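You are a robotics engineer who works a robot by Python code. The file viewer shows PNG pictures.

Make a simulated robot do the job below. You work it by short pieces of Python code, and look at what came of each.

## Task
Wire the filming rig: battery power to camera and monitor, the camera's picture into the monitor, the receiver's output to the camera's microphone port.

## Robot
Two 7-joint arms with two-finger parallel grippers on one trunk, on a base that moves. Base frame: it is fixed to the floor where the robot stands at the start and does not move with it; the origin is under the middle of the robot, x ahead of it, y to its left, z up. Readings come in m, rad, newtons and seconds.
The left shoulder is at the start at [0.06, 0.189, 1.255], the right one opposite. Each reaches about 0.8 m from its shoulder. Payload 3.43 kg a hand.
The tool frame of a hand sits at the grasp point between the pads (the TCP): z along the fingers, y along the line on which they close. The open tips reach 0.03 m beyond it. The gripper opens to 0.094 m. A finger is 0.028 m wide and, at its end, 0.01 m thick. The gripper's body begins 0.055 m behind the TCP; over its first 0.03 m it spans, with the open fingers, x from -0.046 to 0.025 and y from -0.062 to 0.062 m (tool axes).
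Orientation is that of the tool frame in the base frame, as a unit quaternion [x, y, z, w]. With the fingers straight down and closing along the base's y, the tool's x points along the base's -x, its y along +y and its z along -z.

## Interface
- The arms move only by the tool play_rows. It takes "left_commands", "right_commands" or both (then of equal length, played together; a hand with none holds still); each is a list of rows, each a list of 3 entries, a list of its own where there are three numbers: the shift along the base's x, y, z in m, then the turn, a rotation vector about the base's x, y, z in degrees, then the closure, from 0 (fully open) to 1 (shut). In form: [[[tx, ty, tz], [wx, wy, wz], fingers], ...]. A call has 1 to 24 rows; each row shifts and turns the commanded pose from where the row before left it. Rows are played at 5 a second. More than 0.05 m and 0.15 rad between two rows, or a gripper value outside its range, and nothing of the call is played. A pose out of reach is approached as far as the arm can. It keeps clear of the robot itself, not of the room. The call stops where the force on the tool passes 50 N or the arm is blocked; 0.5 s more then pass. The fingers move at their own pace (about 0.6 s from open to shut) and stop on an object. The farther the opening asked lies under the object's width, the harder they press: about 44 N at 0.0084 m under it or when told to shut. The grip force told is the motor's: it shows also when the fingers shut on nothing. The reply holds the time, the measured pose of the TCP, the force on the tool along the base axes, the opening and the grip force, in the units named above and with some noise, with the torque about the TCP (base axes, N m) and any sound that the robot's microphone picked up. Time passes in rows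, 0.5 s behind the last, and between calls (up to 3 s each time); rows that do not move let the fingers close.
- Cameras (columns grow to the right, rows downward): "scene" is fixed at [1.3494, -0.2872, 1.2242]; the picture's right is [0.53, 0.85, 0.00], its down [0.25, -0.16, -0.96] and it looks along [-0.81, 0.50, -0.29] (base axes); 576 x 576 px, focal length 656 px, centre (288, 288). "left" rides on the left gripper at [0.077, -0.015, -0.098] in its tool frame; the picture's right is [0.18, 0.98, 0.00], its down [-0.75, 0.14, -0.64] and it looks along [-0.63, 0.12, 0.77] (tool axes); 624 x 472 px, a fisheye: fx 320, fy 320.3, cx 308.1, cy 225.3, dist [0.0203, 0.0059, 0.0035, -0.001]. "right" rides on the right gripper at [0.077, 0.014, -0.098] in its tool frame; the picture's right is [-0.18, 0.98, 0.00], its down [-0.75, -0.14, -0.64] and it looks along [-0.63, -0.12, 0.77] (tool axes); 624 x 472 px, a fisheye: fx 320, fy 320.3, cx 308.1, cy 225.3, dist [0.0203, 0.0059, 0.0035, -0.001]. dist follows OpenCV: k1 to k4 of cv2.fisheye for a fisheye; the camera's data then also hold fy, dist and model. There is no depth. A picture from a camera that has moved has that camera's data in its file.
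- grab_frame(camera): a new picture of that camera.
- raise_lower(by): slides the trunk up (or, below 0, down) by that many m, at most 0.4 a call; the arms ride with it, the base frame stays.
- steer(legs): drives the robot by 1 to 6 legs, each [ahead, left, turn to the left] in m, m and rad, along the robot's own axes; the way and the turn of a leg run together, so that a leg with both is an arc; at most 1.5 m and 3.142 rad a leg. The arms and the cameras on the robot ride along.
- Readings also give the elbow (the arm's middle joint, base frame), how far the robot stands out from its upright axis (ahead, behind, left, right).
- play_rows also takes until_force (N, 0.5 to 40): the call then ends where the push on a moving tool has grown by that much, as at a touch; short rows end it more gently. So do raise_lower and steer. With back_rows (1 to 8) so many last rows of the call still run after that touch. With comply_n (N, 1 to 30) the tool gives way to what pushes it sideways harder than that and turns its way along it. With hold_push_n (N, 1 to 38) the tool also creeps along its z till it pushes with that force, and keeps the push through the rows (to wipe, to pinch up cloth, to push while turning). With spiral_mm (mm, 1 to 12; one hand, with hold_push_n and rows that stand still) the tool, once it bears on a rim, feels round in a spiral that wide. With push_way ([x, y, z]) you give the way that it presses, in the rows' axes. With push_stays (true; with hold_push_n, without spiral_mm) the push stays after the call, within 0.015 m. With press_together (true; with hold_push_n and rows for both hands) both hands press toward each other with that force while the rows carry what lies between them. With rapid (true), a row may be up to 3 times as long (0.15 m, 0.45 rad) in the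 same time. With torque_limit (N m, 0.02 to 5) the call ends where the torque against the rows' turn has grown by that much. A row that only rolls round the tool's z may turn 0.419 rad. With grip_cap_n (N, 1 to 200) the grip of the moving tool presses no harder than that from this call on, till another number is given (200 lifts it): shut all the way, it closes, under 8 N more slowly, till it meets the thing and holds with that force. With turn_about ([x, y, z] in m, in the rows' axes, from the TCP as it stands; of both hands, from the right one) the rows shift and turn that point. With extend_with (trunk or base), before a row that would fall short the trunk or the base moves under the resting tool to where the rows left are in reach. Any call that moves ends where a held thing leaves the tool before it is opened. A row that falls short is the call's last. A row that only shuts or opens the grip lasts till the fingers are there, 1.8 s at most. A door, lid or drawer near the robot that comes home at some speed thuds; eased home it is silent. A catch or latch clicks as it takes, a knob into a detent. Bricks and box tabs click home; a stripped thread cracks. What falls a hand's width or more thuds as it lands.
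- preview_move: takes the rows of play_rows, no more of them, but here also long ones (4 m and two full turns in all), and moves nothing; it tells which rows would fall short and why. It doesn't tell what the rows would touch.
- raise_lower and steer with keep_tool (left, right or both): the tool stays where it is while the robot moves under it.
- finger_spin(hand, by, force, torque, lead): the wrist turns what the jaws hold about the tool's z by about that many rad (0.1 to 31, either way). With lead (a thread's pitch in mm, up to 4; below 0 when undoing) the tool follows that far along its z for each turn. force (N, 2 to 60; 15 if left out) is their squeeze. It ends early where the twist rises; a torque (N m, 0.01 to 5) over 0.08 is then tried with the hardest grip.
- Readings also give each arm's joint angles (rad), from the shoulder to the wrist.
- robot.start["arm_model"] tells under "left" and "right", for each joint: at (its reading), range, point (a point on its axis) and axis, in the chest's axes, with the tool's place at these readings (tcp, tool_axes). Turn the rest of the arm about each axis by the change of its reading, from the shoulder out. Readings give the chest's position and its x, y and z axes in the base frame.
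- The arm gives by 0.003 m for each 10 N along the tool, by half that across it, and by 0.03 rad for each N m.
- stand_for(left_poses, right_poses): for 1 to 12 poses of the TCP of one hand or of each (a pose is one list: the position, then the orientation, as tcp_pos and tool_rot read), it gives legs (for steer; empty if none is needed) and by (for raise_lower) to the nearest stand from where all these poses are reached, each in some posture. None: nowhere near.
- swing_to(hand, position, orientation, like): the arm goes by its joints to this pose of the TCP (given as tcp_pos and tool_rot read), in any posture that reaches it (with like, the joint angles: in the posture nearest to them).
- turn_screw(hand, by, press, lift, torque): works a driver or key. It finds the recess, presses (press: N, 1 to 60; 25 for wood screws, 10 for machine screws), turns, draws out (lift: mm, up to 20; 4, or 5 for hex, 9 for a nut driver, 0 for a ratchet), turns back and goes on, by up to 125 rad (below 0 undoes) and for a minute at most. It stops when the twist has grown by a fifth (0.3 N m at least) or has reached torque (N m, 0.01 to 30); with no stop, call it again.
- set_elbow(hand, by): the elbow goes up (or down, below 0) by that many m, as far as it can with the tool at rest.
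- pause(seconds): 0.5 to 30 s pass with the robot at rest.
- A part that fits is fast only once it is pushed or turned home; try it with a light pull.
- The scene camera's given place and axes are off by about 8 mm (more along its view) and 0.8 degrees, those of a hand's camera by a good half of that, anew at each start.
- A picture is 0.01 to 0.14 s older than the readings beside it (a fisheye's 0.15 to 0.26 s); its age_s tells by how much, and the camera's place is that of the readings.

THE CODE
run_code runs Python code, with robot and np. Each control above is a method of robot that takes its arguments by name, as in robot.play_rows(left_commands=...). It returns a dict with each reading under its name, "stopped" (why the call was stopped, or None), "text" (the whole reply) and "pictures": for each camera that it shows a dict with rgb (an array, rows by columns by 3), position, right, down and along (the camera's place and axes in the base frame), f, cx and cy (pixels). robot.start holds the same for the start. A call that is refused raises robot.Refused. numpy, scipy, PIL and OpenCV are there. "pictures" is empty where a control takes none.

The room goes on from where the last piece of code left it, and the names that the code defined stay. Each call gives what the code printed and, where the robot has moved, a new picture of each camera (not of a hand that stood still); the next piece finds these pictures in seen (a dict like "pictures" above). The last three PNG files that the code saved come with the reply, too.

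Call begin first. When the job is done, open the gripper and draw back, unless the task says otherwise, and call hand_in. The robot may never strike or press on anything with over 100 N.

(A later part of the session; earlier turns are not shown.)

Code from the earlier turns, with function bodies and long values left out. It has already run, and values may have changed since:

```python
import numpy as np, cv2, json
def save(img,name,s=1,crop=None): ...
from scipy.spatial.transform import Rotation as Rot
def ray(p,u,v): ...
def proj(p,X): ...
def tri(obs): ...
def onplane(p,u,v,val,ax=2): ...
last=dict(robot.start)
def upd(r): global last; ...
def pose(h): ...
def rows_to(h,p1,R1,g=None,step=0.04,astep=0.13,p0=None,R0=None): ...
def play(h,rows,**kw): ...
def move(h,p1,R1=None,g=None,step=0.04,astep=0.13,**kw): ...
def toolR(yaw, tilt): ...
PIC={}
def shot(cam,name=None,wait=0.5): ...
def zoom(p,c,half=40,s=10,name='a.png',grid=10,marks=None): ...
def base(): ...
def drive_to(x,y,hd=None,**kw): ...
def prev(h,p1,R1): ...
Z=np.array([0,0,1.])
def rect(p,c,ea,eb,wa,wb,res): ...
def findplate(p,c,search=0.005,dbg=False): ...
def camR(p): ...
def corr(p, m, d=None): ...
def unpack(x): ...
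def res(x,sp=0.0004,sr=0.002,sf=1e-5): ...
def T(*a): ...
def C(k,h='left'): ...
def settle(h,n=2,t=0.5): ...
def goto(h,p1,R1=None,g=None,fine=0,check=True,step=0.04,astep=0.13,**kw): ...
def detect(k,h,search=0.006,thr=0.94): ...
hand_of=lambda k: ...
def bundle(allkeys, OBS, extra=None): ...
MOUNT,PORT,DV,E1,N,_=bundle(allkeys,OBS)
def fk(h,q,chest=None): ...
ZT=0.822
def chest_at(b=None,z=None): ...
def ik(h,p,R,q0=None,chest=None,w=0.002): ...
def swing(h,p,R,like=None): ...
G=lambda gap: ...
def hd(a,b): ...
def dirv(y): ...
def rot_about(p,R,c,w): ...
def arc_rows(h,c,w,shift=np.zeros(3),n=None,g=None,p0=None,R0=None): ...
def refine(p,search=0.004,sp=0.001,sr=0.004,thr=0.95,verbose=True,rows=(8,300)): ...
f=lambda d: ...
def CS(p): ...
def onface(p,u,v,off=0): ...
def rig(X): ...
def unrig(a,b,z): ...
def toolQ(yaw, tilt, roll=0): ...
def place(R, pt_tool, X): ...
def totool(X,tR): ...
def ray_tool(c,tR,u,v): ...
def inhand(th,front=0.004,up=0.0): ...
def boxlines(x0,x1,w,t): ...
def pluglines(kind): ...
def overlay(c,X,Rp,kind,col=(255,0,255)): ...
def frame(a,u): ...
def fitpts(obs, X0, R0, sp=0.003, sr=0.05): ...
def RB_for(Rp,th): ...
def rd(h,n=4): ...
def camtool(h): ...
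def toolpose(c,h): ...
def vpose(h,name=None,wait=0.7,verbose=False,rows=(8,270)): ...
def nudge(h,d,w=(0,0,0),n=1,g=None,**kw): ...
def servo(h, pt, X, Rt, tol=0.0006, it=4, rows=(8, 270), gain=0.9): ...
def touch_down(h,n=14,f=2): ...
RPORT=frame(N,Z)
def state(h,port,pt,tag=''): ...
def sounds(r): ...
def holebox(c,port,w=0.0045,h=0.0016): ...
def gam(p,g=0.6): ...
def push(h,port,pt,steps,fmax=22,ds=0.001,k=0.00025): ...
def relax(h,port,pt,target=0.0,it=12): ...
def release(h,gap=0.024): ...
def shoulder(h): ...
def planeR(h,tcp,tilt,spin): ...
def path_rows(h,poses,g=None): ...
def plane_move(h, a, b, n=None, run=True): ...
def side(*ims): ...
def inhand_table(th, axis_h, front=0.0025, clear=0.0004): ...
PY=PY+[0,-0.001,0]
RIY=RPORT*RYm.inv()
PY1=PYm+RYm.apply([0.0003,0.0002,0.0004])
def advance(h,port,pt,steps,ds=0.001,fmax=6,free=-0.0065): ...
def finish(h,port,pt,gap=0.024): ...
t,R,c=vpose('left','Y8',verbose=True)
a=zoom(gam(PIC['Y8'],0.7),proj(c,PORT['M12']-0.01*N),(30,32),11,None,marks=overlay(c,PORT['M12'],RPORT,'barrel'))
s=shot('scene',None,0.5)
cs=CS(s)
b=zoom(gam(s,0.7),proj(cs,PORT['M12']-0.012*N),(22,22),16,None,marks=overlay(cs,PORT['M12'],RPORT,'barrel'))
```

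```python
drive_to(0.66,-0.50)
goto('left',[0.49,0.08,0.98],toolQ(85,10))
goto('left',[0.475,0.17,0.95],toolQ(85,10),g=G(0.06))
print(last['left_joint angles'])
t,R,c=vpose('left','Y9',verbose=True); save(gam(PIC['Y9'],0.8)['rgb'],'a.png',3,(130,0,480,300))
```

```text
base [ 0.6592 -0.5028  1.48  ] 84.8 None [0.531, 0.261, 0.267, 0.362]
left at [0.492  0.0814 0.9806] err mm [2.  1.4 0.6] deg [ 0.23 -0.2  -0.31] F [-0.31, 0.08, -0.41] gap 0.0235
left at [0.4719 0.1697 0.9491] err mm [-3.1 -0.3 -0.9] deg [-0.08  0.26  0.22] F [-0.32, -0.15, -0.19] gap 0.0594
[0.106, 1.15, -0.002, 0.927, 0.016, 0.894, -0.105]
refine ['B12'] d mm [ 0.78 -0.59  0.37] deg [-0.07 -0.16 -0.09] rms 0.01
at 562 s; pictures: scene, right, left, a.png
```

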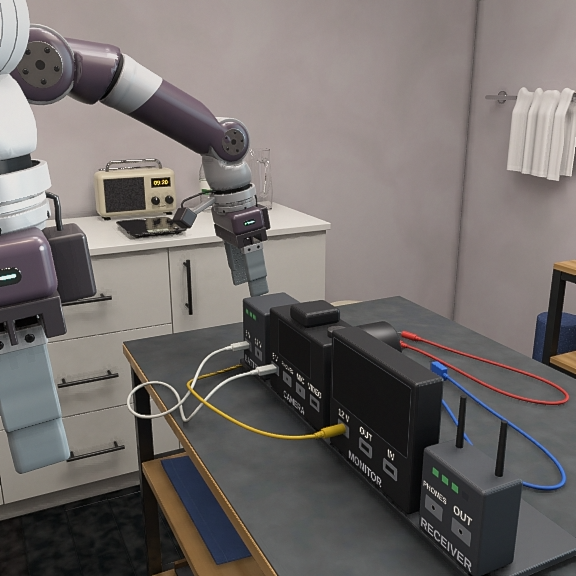

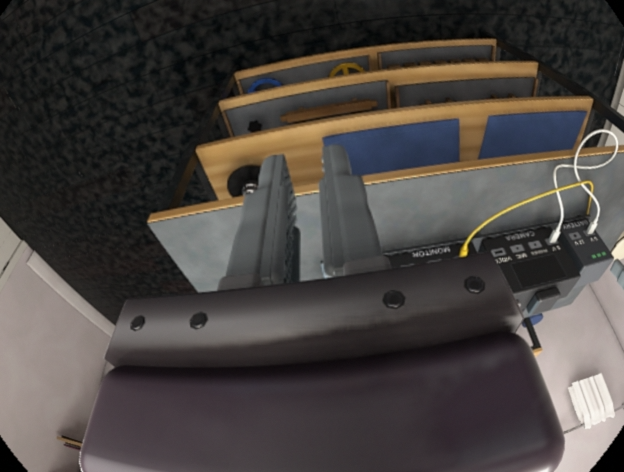

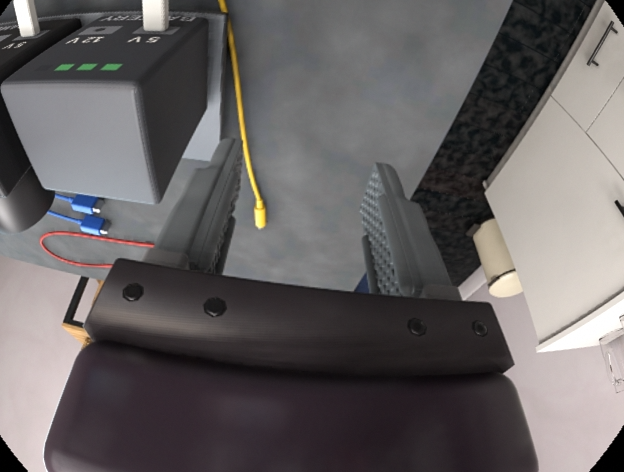

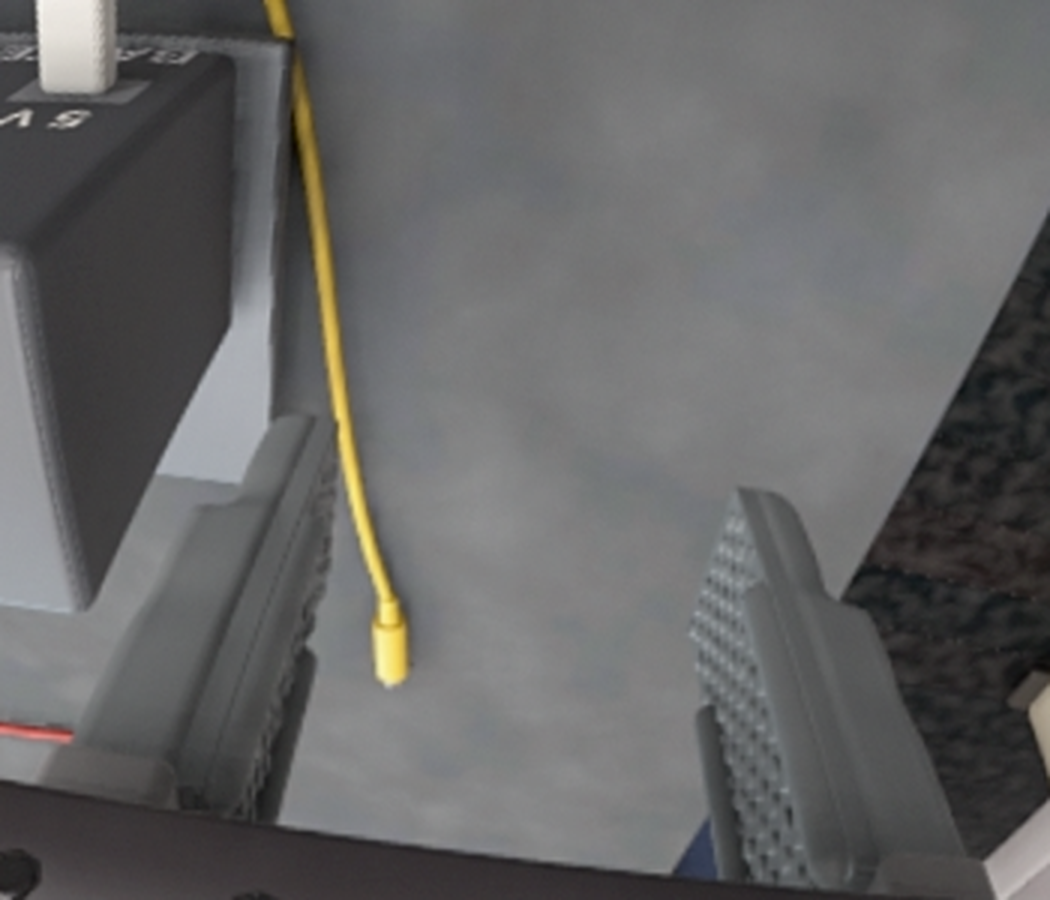

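```python
zc=ZT+0.0055
f1,r1=[onplane(c,u,v,zc) for u,v in((260.2,224.5),(259.8,208.5))]; print(f1,r1,hd(r1,f1),np.linalg.norm(f1-r1))
for n,(u,v,z) in dict(bat_top_front_left=(136,82,0.933),bat_top_back_left=(158,203,0.933),bat_top_front_right=(2,84,0.933),plate_front_left=(227,13,0.832),plate_back_left=(215,162,0.832),cab1=(228,20,0.824),cab2=(243,135,0.824)).items():
    X=onplane(c,u,v,z); print(n,X,rig(X))
zoom(gam(PIC['Y9'],0.6),(225,25),(30,25),14,'a.png')
yY=hd(r1,f1); RY=RB_for(frame(dirv(yY),Z),20); tcp=place(RY,PY,f1)
print('cam',tcp+RY.apply([0.077,-0.015,-0.098]),rig(tcp+RY.apply([0.077,-0.015,-0.098])))
# size of the hand camera, from the right camera's earlier picture of the left one
zoom(PIC['H6'],(570,175),(50,60),8,'b.png')
```

```text
[0.5101 0.3306 0.8275] [0.51   0.3061 0.8275] 89.8960842919165 0.02454821150592522
bat_top_front_left [0.5413 0.1239 0.933 ] [-0.0204 -0.0005  0.933 ]
bat_top_back_left [0.5475 0.1909 0.933 ] [-0.0201  0.0667  0.933 ]
bat_top_front_right [0.6152 0.1182 0.933 ] [0.0537 0.0002 0.933 ]
plate_front_left [0.5303 0.1234 0.832 ] [-0.0314 -0.002   0.832 ]
plate_back_left [0.5472 0.2472 0.832 ] [-0.0253  0.1229  0.832 ]
cab1 [0.5318 0.1301 0.824 ] [-0.0305  0.0049  0.824 ]
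cab2 [0.5234 0.2234 0.824 ] [-0.0469  0.0971  0.824 ]
cam [0.5238 0.1993 0.9185] [-0.0444  0.0731  0.9185]
at 562 s; pictures: a.png, b.png
```

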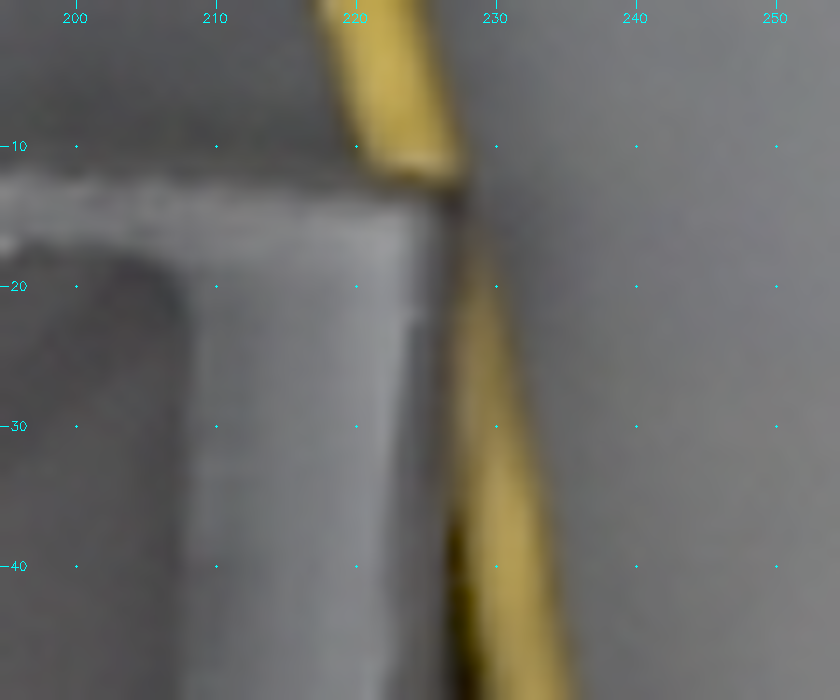

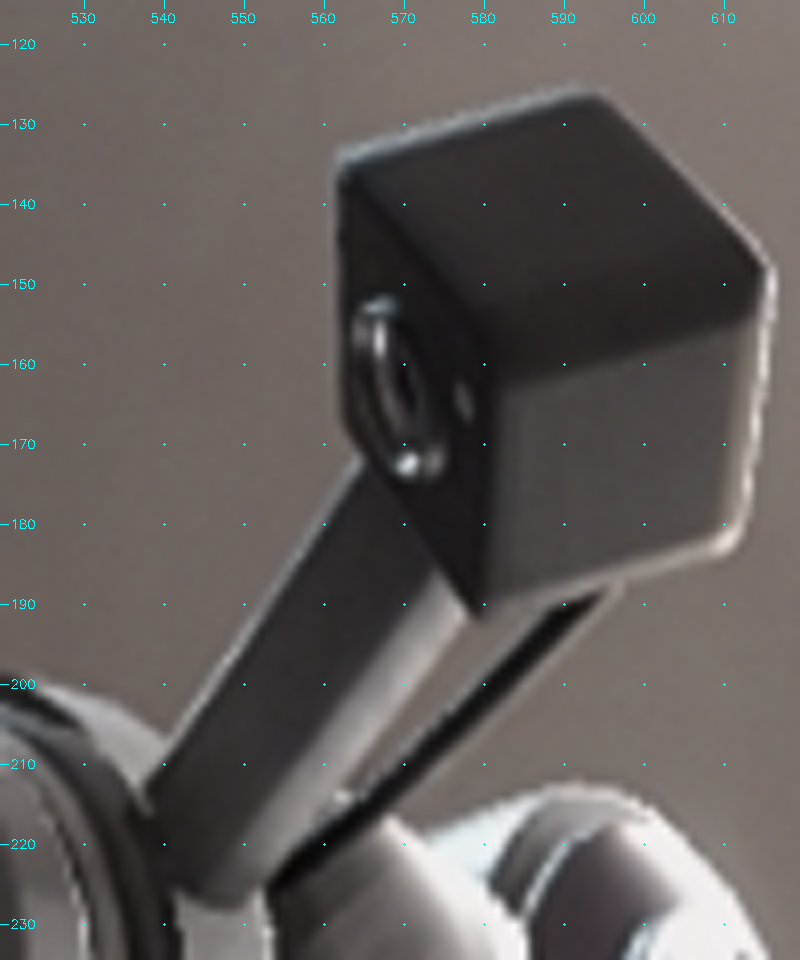

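```python
goto('left',[0.46,0.08,0.99],toolQ(85,15),g=G(0.04))
drive_to(0.665,-0.365)
yG=82; RY=RB_for(frame(dirv(yG),Z),20)
goto('left',place(RY,PY,f1+[-0.005,-0.005,0.07]),RY)
goto('left',place(RY,PY,f1+[-0.002,0,0.025]),RY,step=0.01,g=G(0.03))
print(last['left_joint angles'])
t,R,c=vpose('left','Y10'); print(rig(c['position']))
zoom(gam(PIC['Y10'],0.8),(300,150),(35,45),10,'a.png',marks=overlay(c,f1,frame(dirv(yY),Z),'barrel'))
```

```text
left at [0.4623 0.0811 0.9901] err mm [2.3 1.1 0.1] deg [-0.04 -0.04  0.33] F [-0.03, 0.31, 0.34] gap 0.0393
base [ 0.6676 -0.3567  1.482 ] 84.9 None [0.59, 0.257, 0.3, 0.361]
left at [0.5    0.3    0.9229] err mm [-0.5 -0.6  0.2] deg [-0.33 -0.09 -0.25] F [0.1, -0.25, 0.07] gap 0.0393
left at [0.503  0.3055 0.8769] err mm [-0.5 -0.1 -0.8] deg [0.36 0.26 0.31] F [0.03, -0.23, -0.06] gap 0.0295
[0.072, 1.101, 0.169, 1.1, 0.089, 0.419, -0.19]
[-0.0633  0.0677  0.9461]
at 570 s; pictures: scene, right, left, a.png
```

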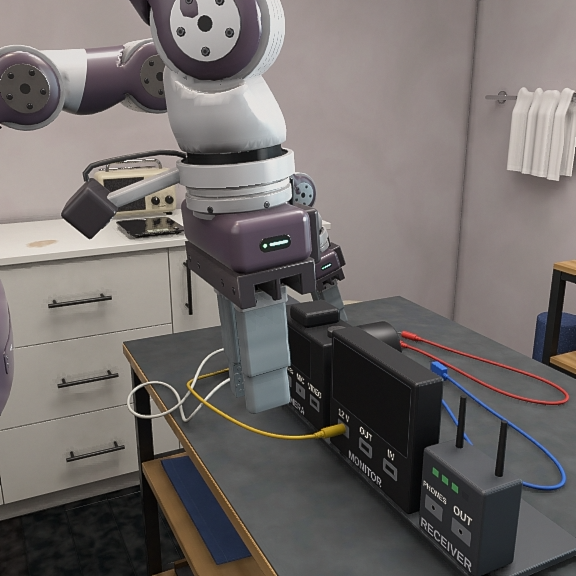

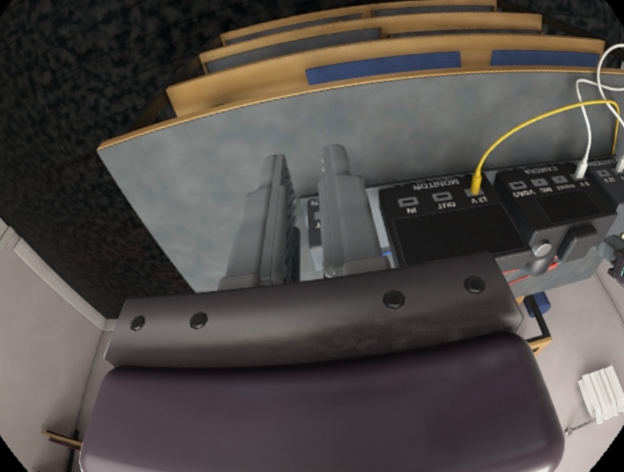

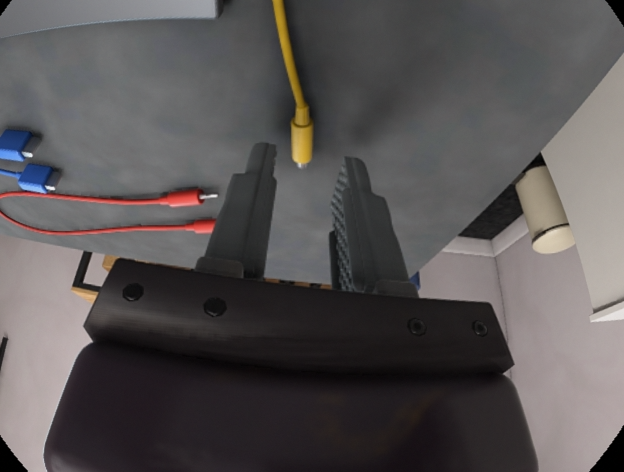

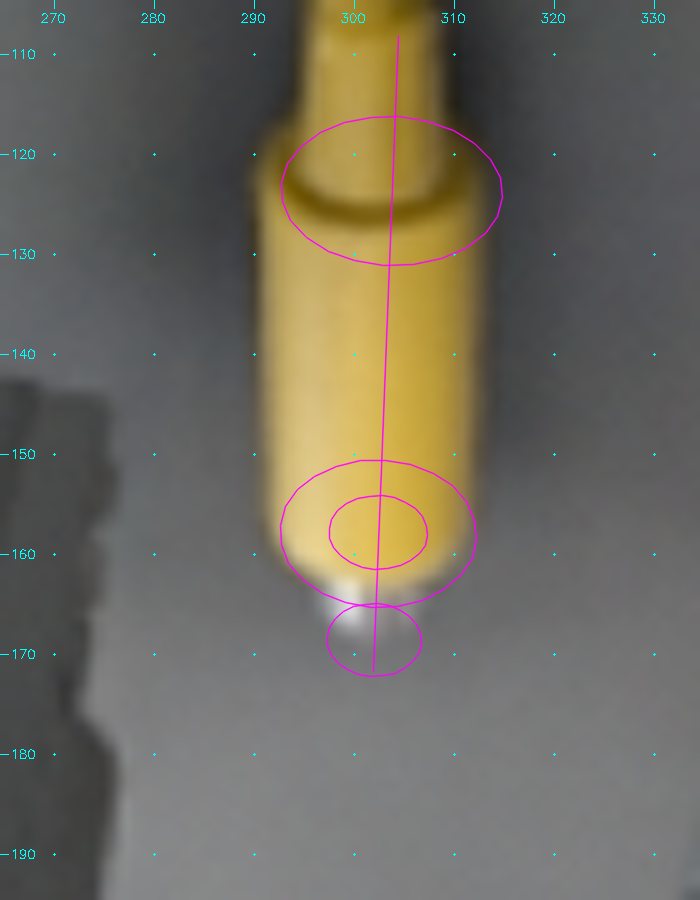

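```python
f1,r1=[onplane(c,u,v,zc) for u,v in((301.3,156),(301.3,121.8))]; print(f1,r1,hd(r1,f1),np.linalg.norm(f1-r1))
gm=(f1+r1)/2-0.006*dirv(hd(r1,f1))       # middle of the patch that the pads will hold
Xp=gm+0.019*dirv(yG); Rp=frame(dirv(yG),Z)
PY,aY,uY=inhand_table(20,0.0055,0.0045); PY=PY+[0,-0.001,0]
def servo_pic(h,pt,X,Rt,it=2,tol=0.0008): return servo(h,pt,X,Rt,tol=tol,it=it)
servo_pic('left',PY,Xp+[0,0,0.005],RY)
t,R,c=touch_down('left')
play('left',[[[0,0,0.0003],[0,0,0],G(0.018)],[[0,0,0],[0,0,0],G(0.014)],[[0,0,0],[0,0,0],G(0.0105)],[[0,0,0],[0,0,0],G(0.0105)]])
play('left',[[[0,0,0],[0,0,0],1.0]]*3); settle('left',1); print(last['left_finger_gap'],last['left_grip_force'],last['left_mean force'])
t,R,c=vpose('left','Y11',0)
PYm=R.inv().apply(Xp-t); PYm[1]=-0.001; RYm=R.inv()*frame(np.r_[R.apply(aY)[:2],0],Z); print(PYm)
nudge('left',[0,0,0.008],n=2)
nudge('left',[-0.06,-0.01,0.004],n=6)
t,R,c=vpose('left','Y12'); print(last['left_finger_gap'],last['left_mean force'])
PYtrue=PY1+ (RPORT.inv()*RIY).inv().apply([-0.0016,-0.0003,0.00088]); print('prev true',PYtrue)
def ovl_tool(k,pt,Rin,kind,h='left'):
    cc=C(k); tt,RR=toolpose(cc,h); return overlay(cc,tt+RR.apply(pt),RR*Rin,kind)
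save(side(zoom(gam(PIC['Y7'],0.6),(305,180),(22,38),10,None,marks=ovl_tool('Y7',PYtrue,RYm,'barrel')),
          zoom(gam(PIC['Y11'],0.7),(305,180),(22,38),10,None,marks=ovl_tool('Y11',PYm,RYm,'barrel')),
          zoom(gam(PIC['Y12'],0.7),(305,180),(22,38),10,None,marks=ovl_tool('Y12',PYm,RYm,'barrel'))),'a.png')
```

```text
[0.5107 0.3293 0.8275] [0.5112 0.3037 0.8275] 91.231311811978 0.0256156570672122
 servo err mm [  3.83  -3.08 -20.29] deg [-0.3  -0.22 -0.35] NO PORTS
 servo err mm [ 2.87  0.14 -0.83] deg [0.13 0.22 0.18] NO PORTS
 servo err mm [-1.01 -0.16 -0.64] deg [0.12 0.26 0.23] NO PORTS
STOPPED: stopped in row 11 (left hand): the force on the tool changed by as much as was asked; the commanded pose now lies on the row's line, as far along as the tool got
down at [0.5088 0.3032 0.8536] [0.03, -0.29, 0.39]
0.0094 44.0 [-0.07, -0.16, 0.23]
[-0.0151 -0.001   0.034 ]
0.0094 [0.51, -0.43, -0.36]
prev true [-0.0142 -0.0011  0.0319]
at 584 s; pictures: scene, left, a.png
```

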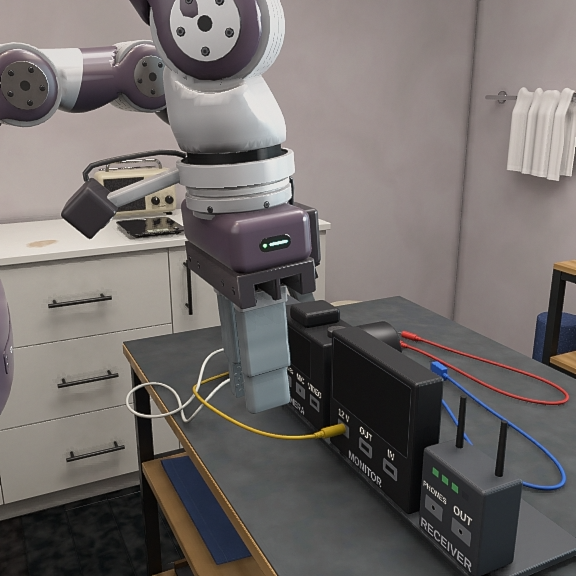

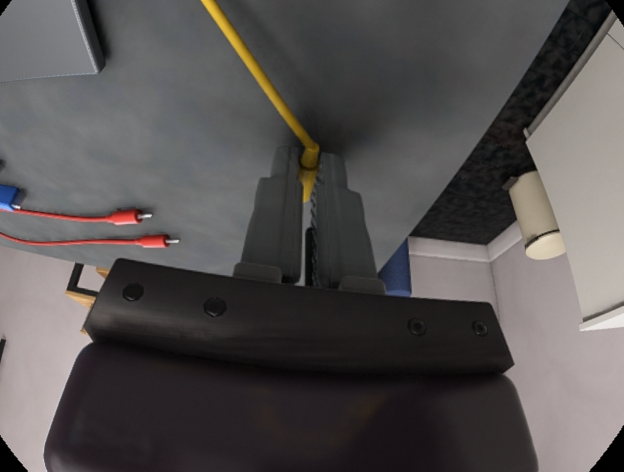

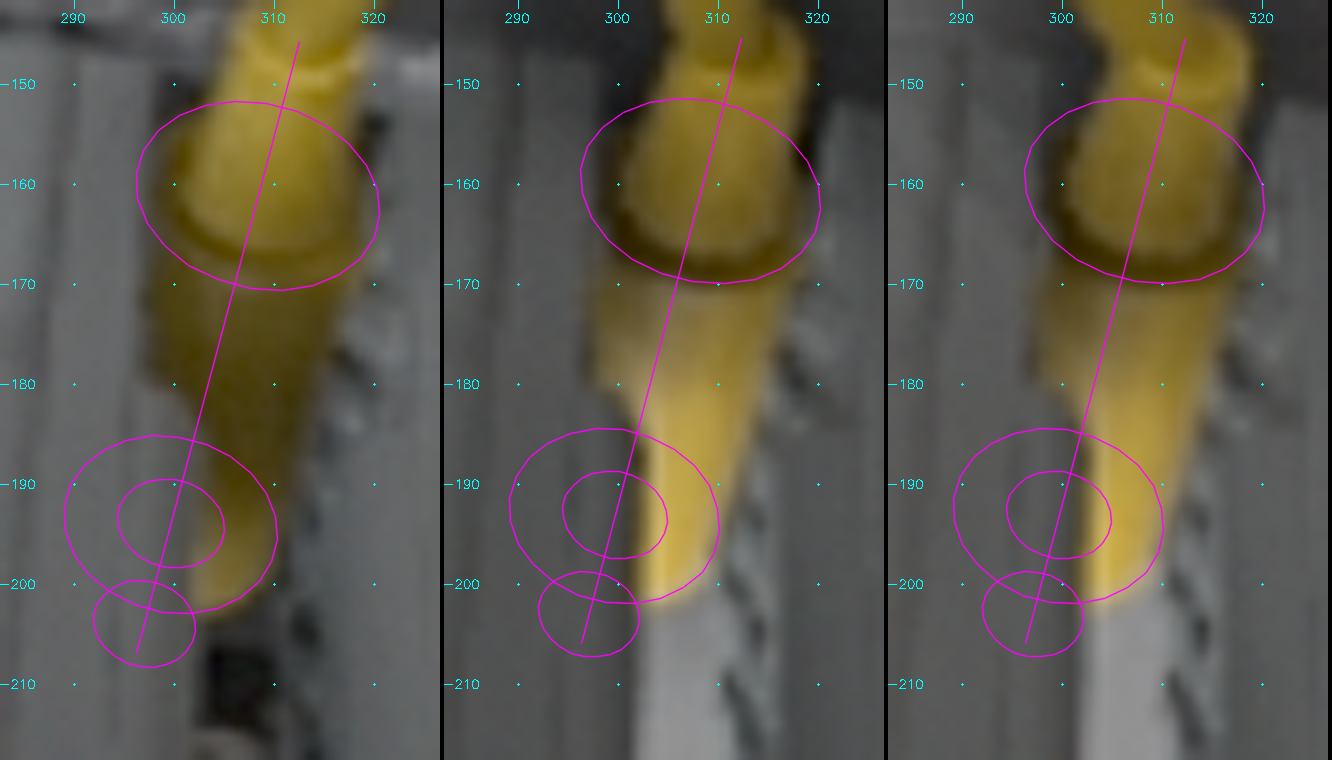

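```python
goto('left',[0.43,0.22,0.885],RY,step=0.012)
goto('left',[0.43,0.12,0.92],RY,step=0.012)
t,R,c=vpose('left','Y13'); save(gam(PIC['Y13'],0.7)['rgb'],'a.png',3,(0,0,420,280))
s=shot('scene',None,0); save(s['rgb'],'b.png',4,(90,280,310,450))
```

```text
left at [0.4287 0.2189 0.8859] err mm [-1.3 -1.1  0.9] deg [ 0.19  0.34 -0.09] F [-0.17, 0.36, 0.07] gap 0.0094
left at [0.4307 0.121  0.9185] err mm [ 0.7  1.  -1.5] deg [ 0.24 -0.06 -0.16] F [0.01, 0.14, -0.28] gap 0.0094
at 589 s; pictures: scene, left, a.png, b.png
```

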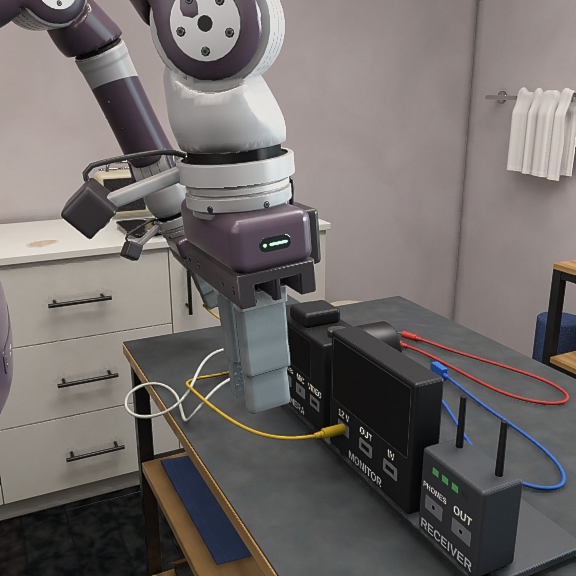

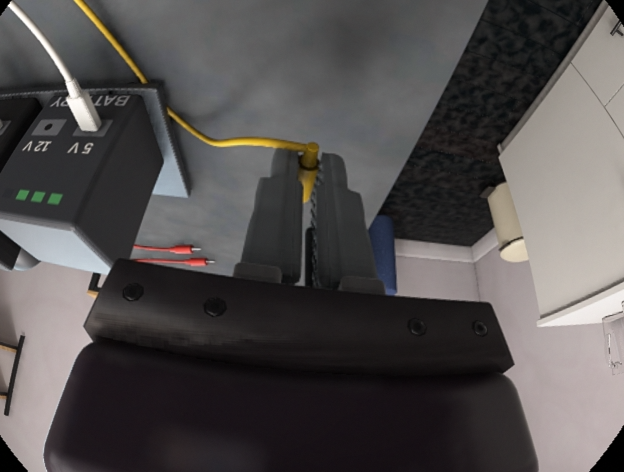

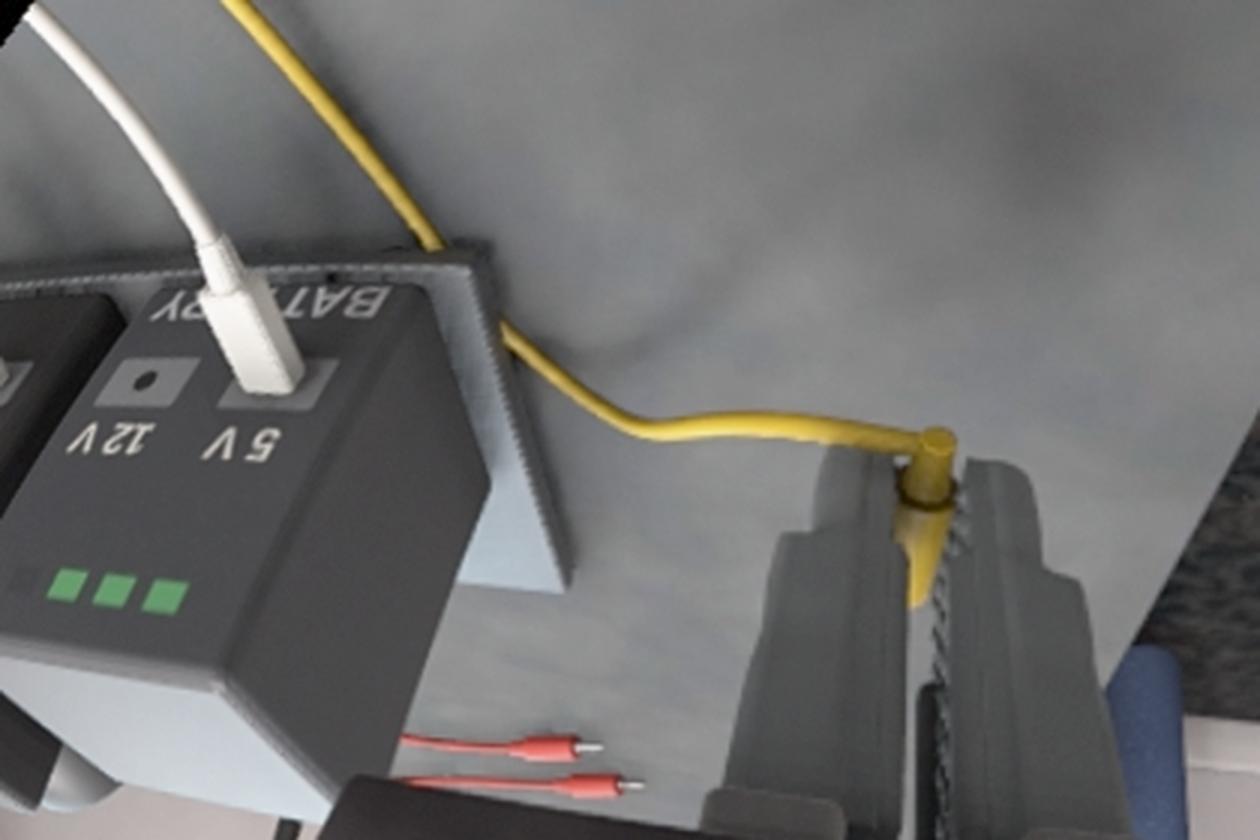

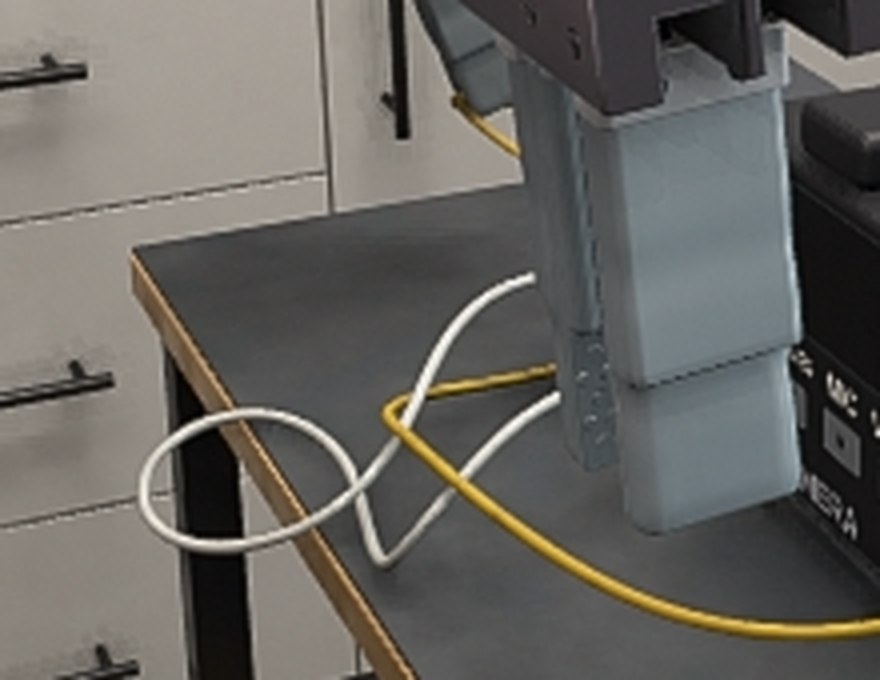

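```python
goto('right',pose('right')[0]+[0.03,-0.04,0],toolQ(85,3))
r=upd(robot.steer(legs=[[-0.15,0,0]],keep_tool='left')); print(r['stopped'],base(),pose('left')[0],last['left_joint angles'])
goto('left',[0.43,0.09,0.875],RY,step=0.008)
for i in range(8):
    r=nudge('left',[-0.003,-0.012,0],n=2,until_force=4); settle('left',1)
    print(i,pose('left')[0],last['left_mean force'],r['stopped'])
    if r['stopped'] or np.linalg.norm(last['left_mean force'])>2.5: break
t,R,c=vpose('left','Y14'); save(gam(PIC['Y14'],0.7)['rgb'],'a.png',3,(0,40,420,280))
```

```text
right at [ 1.031  -0.1373  1.0585] err mm [ 1.1  1.3 -0.4] deg [ 0.15 -0.28  0.13] F [-0.01, 0.46, 0.15] gap 0.0161
None [ 0.6527 -0.5099  1.473 ] [0.4303 0.1204 0.9185] [0.195, 0.867, 0.269, 1.283, 0.225, 0.387, -0.438]
left at [0.4307 0.0894 0.8745] err mm [ 0.7 -0.6 -0.5] deg [ 0.26 -0.05 -0.24] F [-0.02, 0.42, -0.42] gap 0.0094
0 [0.4272 0.078  0.8765] [-0.3, -0.03, -0.1] None
1 [0.4251 0.0643 0.8763] [-0.01, 0.0, -0.18] None
2 [0.4224 0.0541 0.8761] [-0.11, 0.11, -0.45] None
3 [0.4195 0.0422 0.8754] [0.21, 0.11, -0.53] None
4 [0.416  0.0308 0.8767] [-0.29, -0.16, -0.08] None
5 [0.4136 0.0177 0.8755] [-0.38, -0.36, 0.04] None
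6 [0.4098 0.0067 0.8761] [0.3, 0.08, -0.15] None
7 [ 0.407  -0.0058  0.8751] [0.44, 0.37, -0.22] None
at 610 s; pictures: scene, right, left, a.png
```

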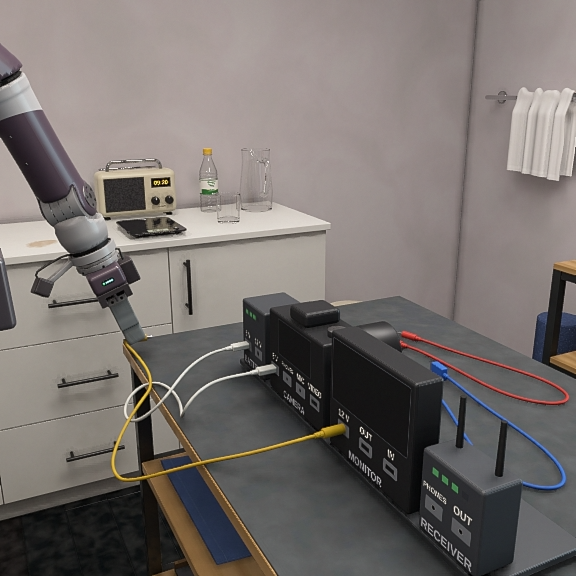

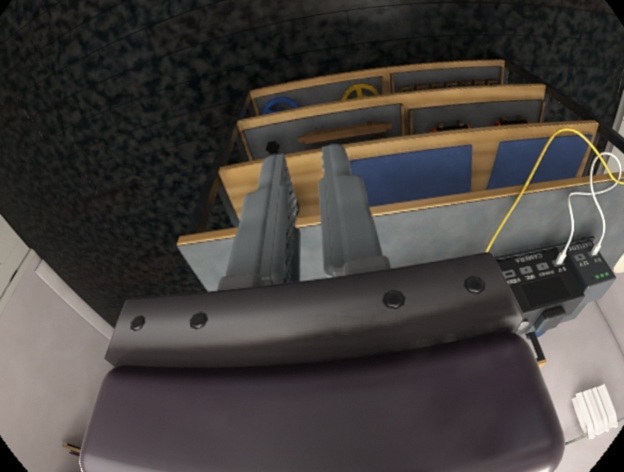

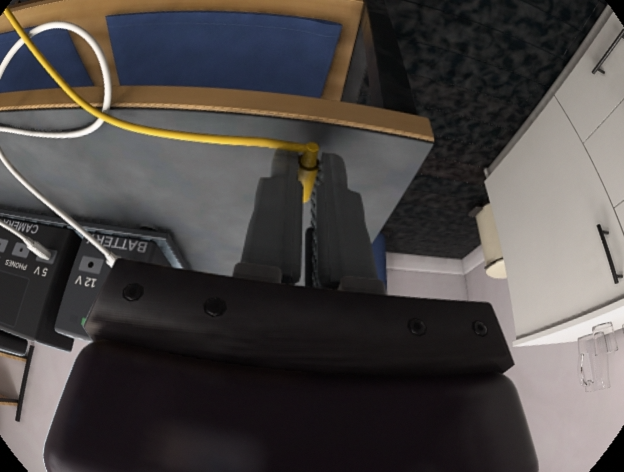

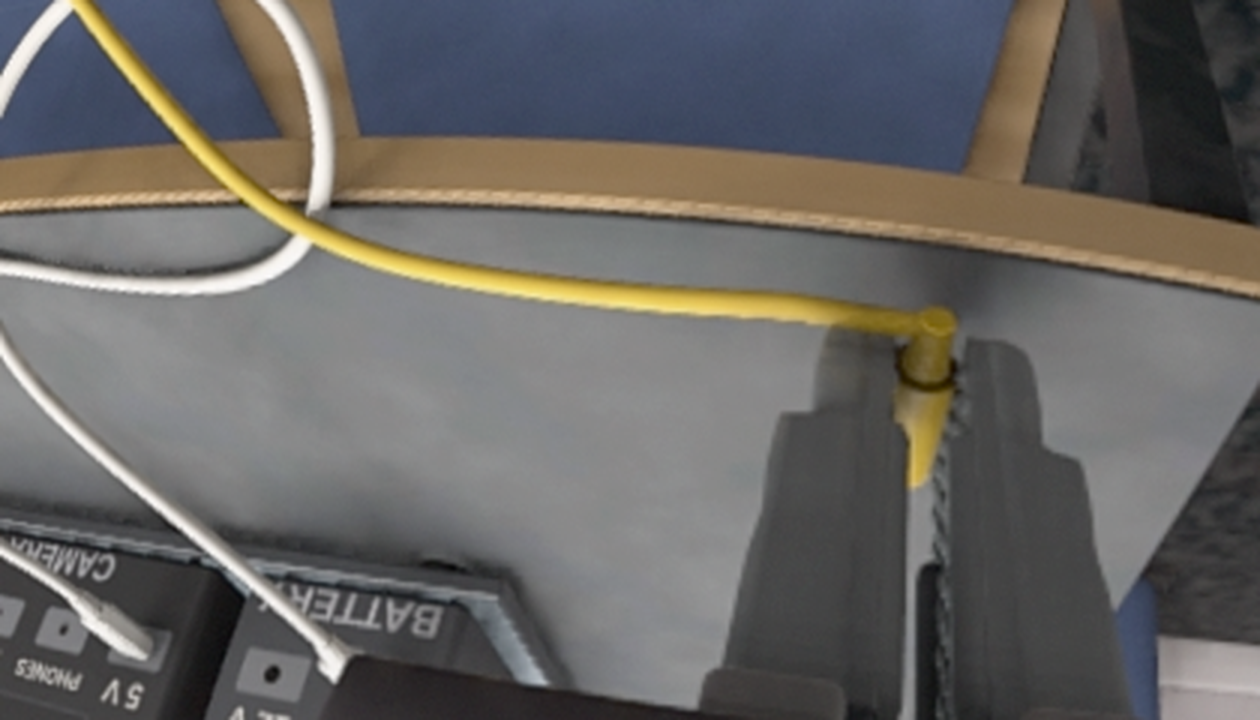

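```python
RYm2=RYm*Rot.from_euler('y',0.7,degrees=True)
RIY=RPORT*RYm2.inv()
PY2=PYtrue+RYm.apply([0.0005,0,-0.0007])
goto('left',[0.42,0.02,0.96],RIY,step=0.012)
goto('left',place(RIY,PY2,unrig(0.037,-0.045,0.93)),RIY,step=0.012); print(last['left_joint angles'])
t,R,c=vpose('left','Y15',verbose=True); save(gam(PIC['Y15'],0.7)['rgb'],'a.png',3,(130,0,500,260))
```

```text
left at [0.4197 0.0207 0.9579] err mm [-0.3  0.7 -2.1] deg [-0.36  0.22 -0.03] F [0.02, 0.01, -0.31] gap 0.0094
left at [0.5916 0.0481 0.9583] err mm [ 0.2 -1.7  2.6] deg [ 0.2  -0.09  0.16] F [-0.02, 0.31, -0.47] gap 0.0094
[-0.178, 0.611, 0.314, 1.6, -0.237, 0.264, 0.405]
refine ['CPH', 'CMIC', 'CVID'] d mm [-0.74 -0.34 -0.23] deg [-0.09  0.07  0.06] rms 0.02
at 617 s; pictures: scene, left, a.png
```

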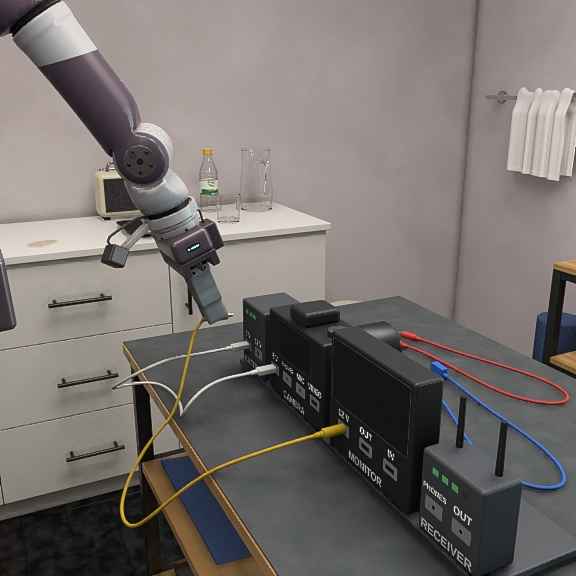

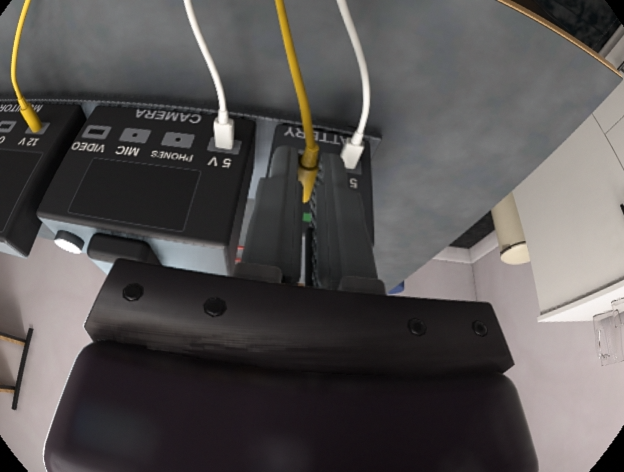

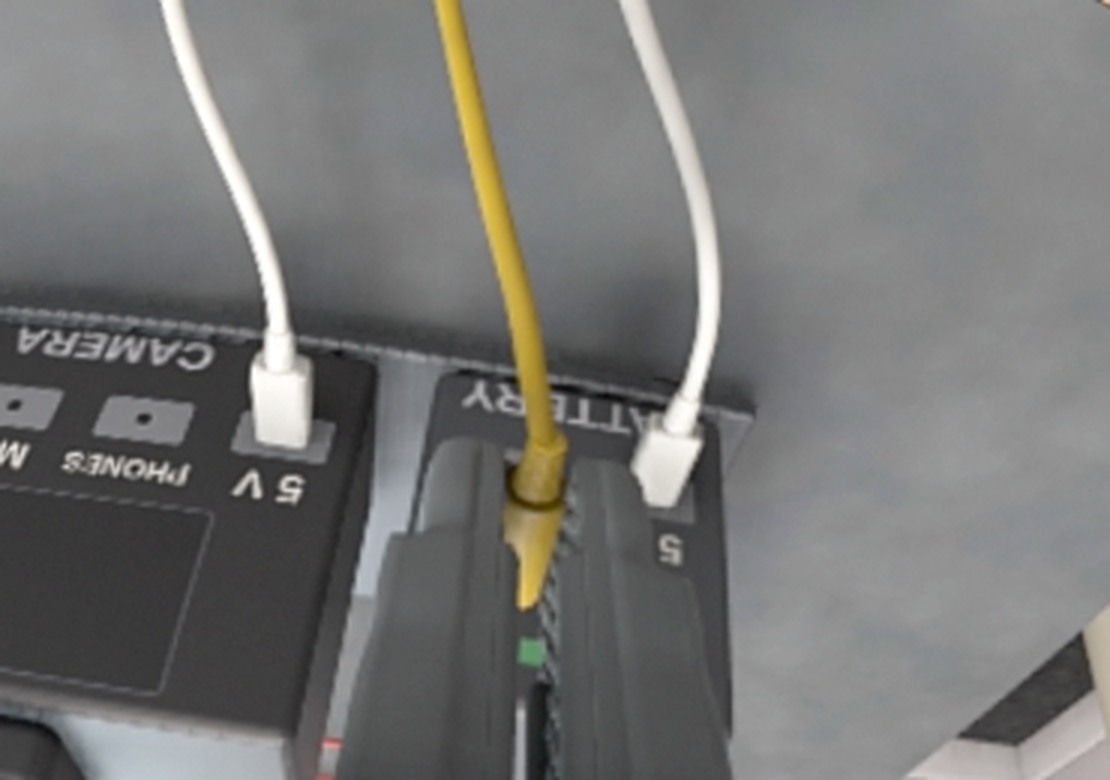

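```python
goto('left',place(RIY,PY2,PORT['B12']-0.024*N),RIY,step=0.008)
servo('left',PY2,PORT['B12']-0.016*N,RIY,it=3)
t,R,c=vpose('left','Y16',verbose=True)
zoom(gam(PIC['Y16'],0.6),(305,190),(35,45),10,'a.png',marks=overlay(c,t+R.apply(PY2),R*RYm2,'barrel')+holebox(c,'B12',0.003,0.003))
X,F,c=advance('left','B12',PY2,16,fmax=5.5,free=-0.0105)
```

```text
left at [0.5925 0.0699 0.8941] err mm [-0.7 -0.9  0.6] deg [ 0.2  -0.09  0.16] F [0.01, -0.12, -0.06] gap 0.0094
 servo err mm [ 1.37  7.53 -0.04] deg [-0.09  0.12  0.03] vis
 servo err mm [-0.47  0.98 -0.12] deg [-0.09  0.14  0.01] vis
 servo err mm [ 0.44  0.58 -0.27] deg [-0.09  0.12 -0.02] vis
refine ['CPH', 'CMIC', 'CVID'] d mm [ 0.55  0.08 -0.  ] deg [ 0.01  0.03 -0.04] rms 0.02
start lat -0.38 depth -16.62 up 0.28 mm | F lat 0.2 n -0.4 up -0.0 | gap 0.0094 
0 lat 0.06 depth -15.97 up 0.53 mm | F lat 0.3 n -0.3 up -0.3 | gap 0.0094 
1 lat -0.29 depth -15.10 up 0.00 mm | F lat -0.3 n 0.2 up 0.0 | gap 0.0094 
2 lat -0.16 depth -12.29 up -0.57 mm | F lat -0.2 n -0.1 up -0.2 | gap 0.0094 
3 lat 0.05 depth -12.20 up -0.06 mm | F lat 0.3 n 0.2 up -0.0 | gap 0.0094 
4 lat 0.55 depth -11.36 up 0.05 mm | F lat 0.1 n 0.0 up -0.4 | gap 0.0094 
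5 lat -0.03 depth -10.02 up 0.52 mm | F lat -0.7 n -0.9 up -0.6 | gap 0.0094 
6 lat 0.00 depth -9.59 up 0.52 mm | F lat -0.7 n -1.8 up -0.5 | gap 0.0094 
7 lat -0.14 depth -8.77 up 0.71 mm | F lat -0.8 n -3.4 up 0.1 | gap 0.0094 
8 lat 0.01 depth -7.76 up 0.40 mm | F lat -0.1 n -4.3 up 0.5 | gap 0.0094 
9 lat 0.00 depth -7.56 up 0.36 mm | F lat -0.3 n -5.2 up 1.7 | gap 0.0094
at 636 s; pictures: scene, left, a.png
```

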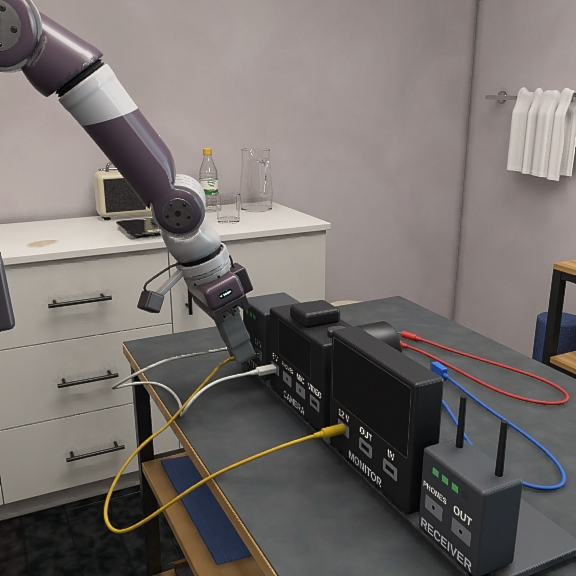

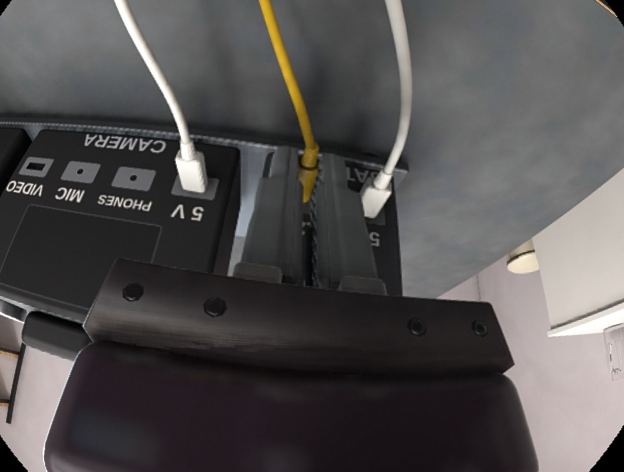

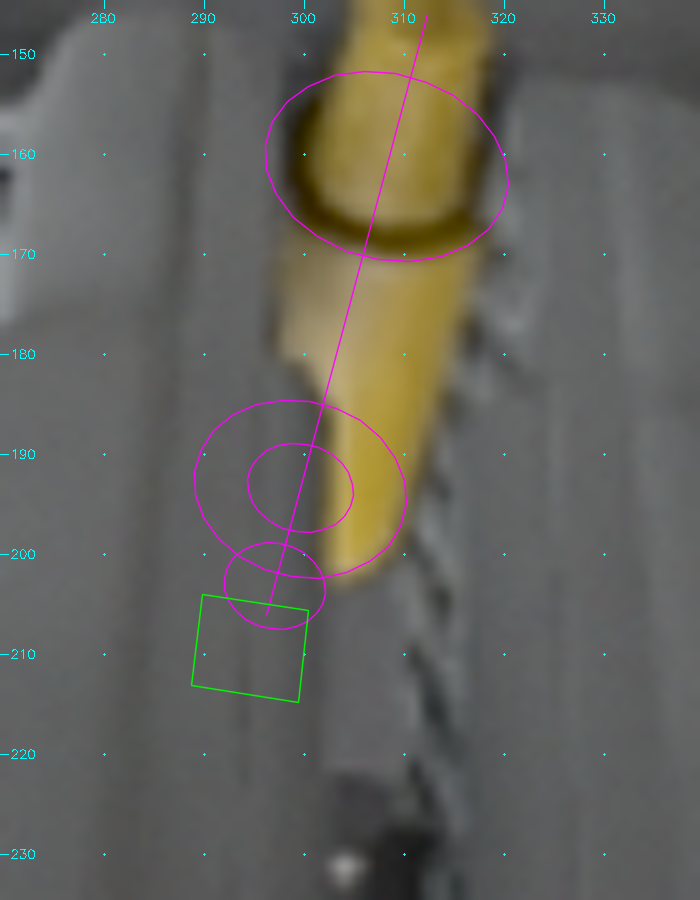

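```python
X,F,c=push('left','B12',PY2,16,fmax=15)
```

```text
start lat 0.03 depth -7.48 up 0.33 mm | F lat -0.2 n -5.1 up 1.8 | gap 0.0094 
0 lat -0.26 depth -7.57 up 0.97 mm | F lat -0.7 n -5.5 up 0.4 | gap 0.0094 
1 lat -0.25 depth -7.30 up 0.97 mm | F lat -1.2 n -6.4 up 1.0 | gap 0.0094 
2 lat -0.03 depth -6.16 up 0.62 mm | F lat -0.5 n -8.3 up 1.4 | gap 0.0094 
3 lat -0.04 depth -5.94 up 0.62 mm | F lat -0.5 n -9.3 up 1.8 | gap 0.0094 
4 lat -0.08 depth -5.74 up 0.74 mm | F lat -1.0 n -10.3 up 1.7 | gap 0.0094 
5 lat -0.15 depth -5.47 up 0.83 mm | F lat 0.6 n -10.7 up -0.2 | gap 0.0094 
6 lat -0.05 depth -3.15 up 0.69 mm | F lat 0.4 n -10.4 up -0.5 | gap 0.0094 
  >> heard: snap
7 lat -0.14 depth -1.83 up 0.76 mm | F lat 0.9 n -9.0 up -0.9 | gap 0.0094 
8 lat -0.12 depth -1.53 up 0.87 mm | F lat 0.1 n -9.1 up 0.7 | gap 0.0094 
9 lat -0.04 depth -1.01 up 0.64 mm | F lat -0.7 n -10.7 up -0.7 | gap 0.0094 
10 lat -0.06 depth -1.02 up 0.66 mm | F lat 1.0 n -12.2 up -1.0 | gap 0.0094 
11 lat -0.05 depth -0.99 up 0.64 mm | F lat -0.1 n -14.0 up 0.2 | gap 0.0094 
12 lat -0.02 depth -0.90 up 0.63 mm | F lat -0.4 n -15.1 up -0.1 | gap 0.0094
at 652 s; pictures: scene, left
```

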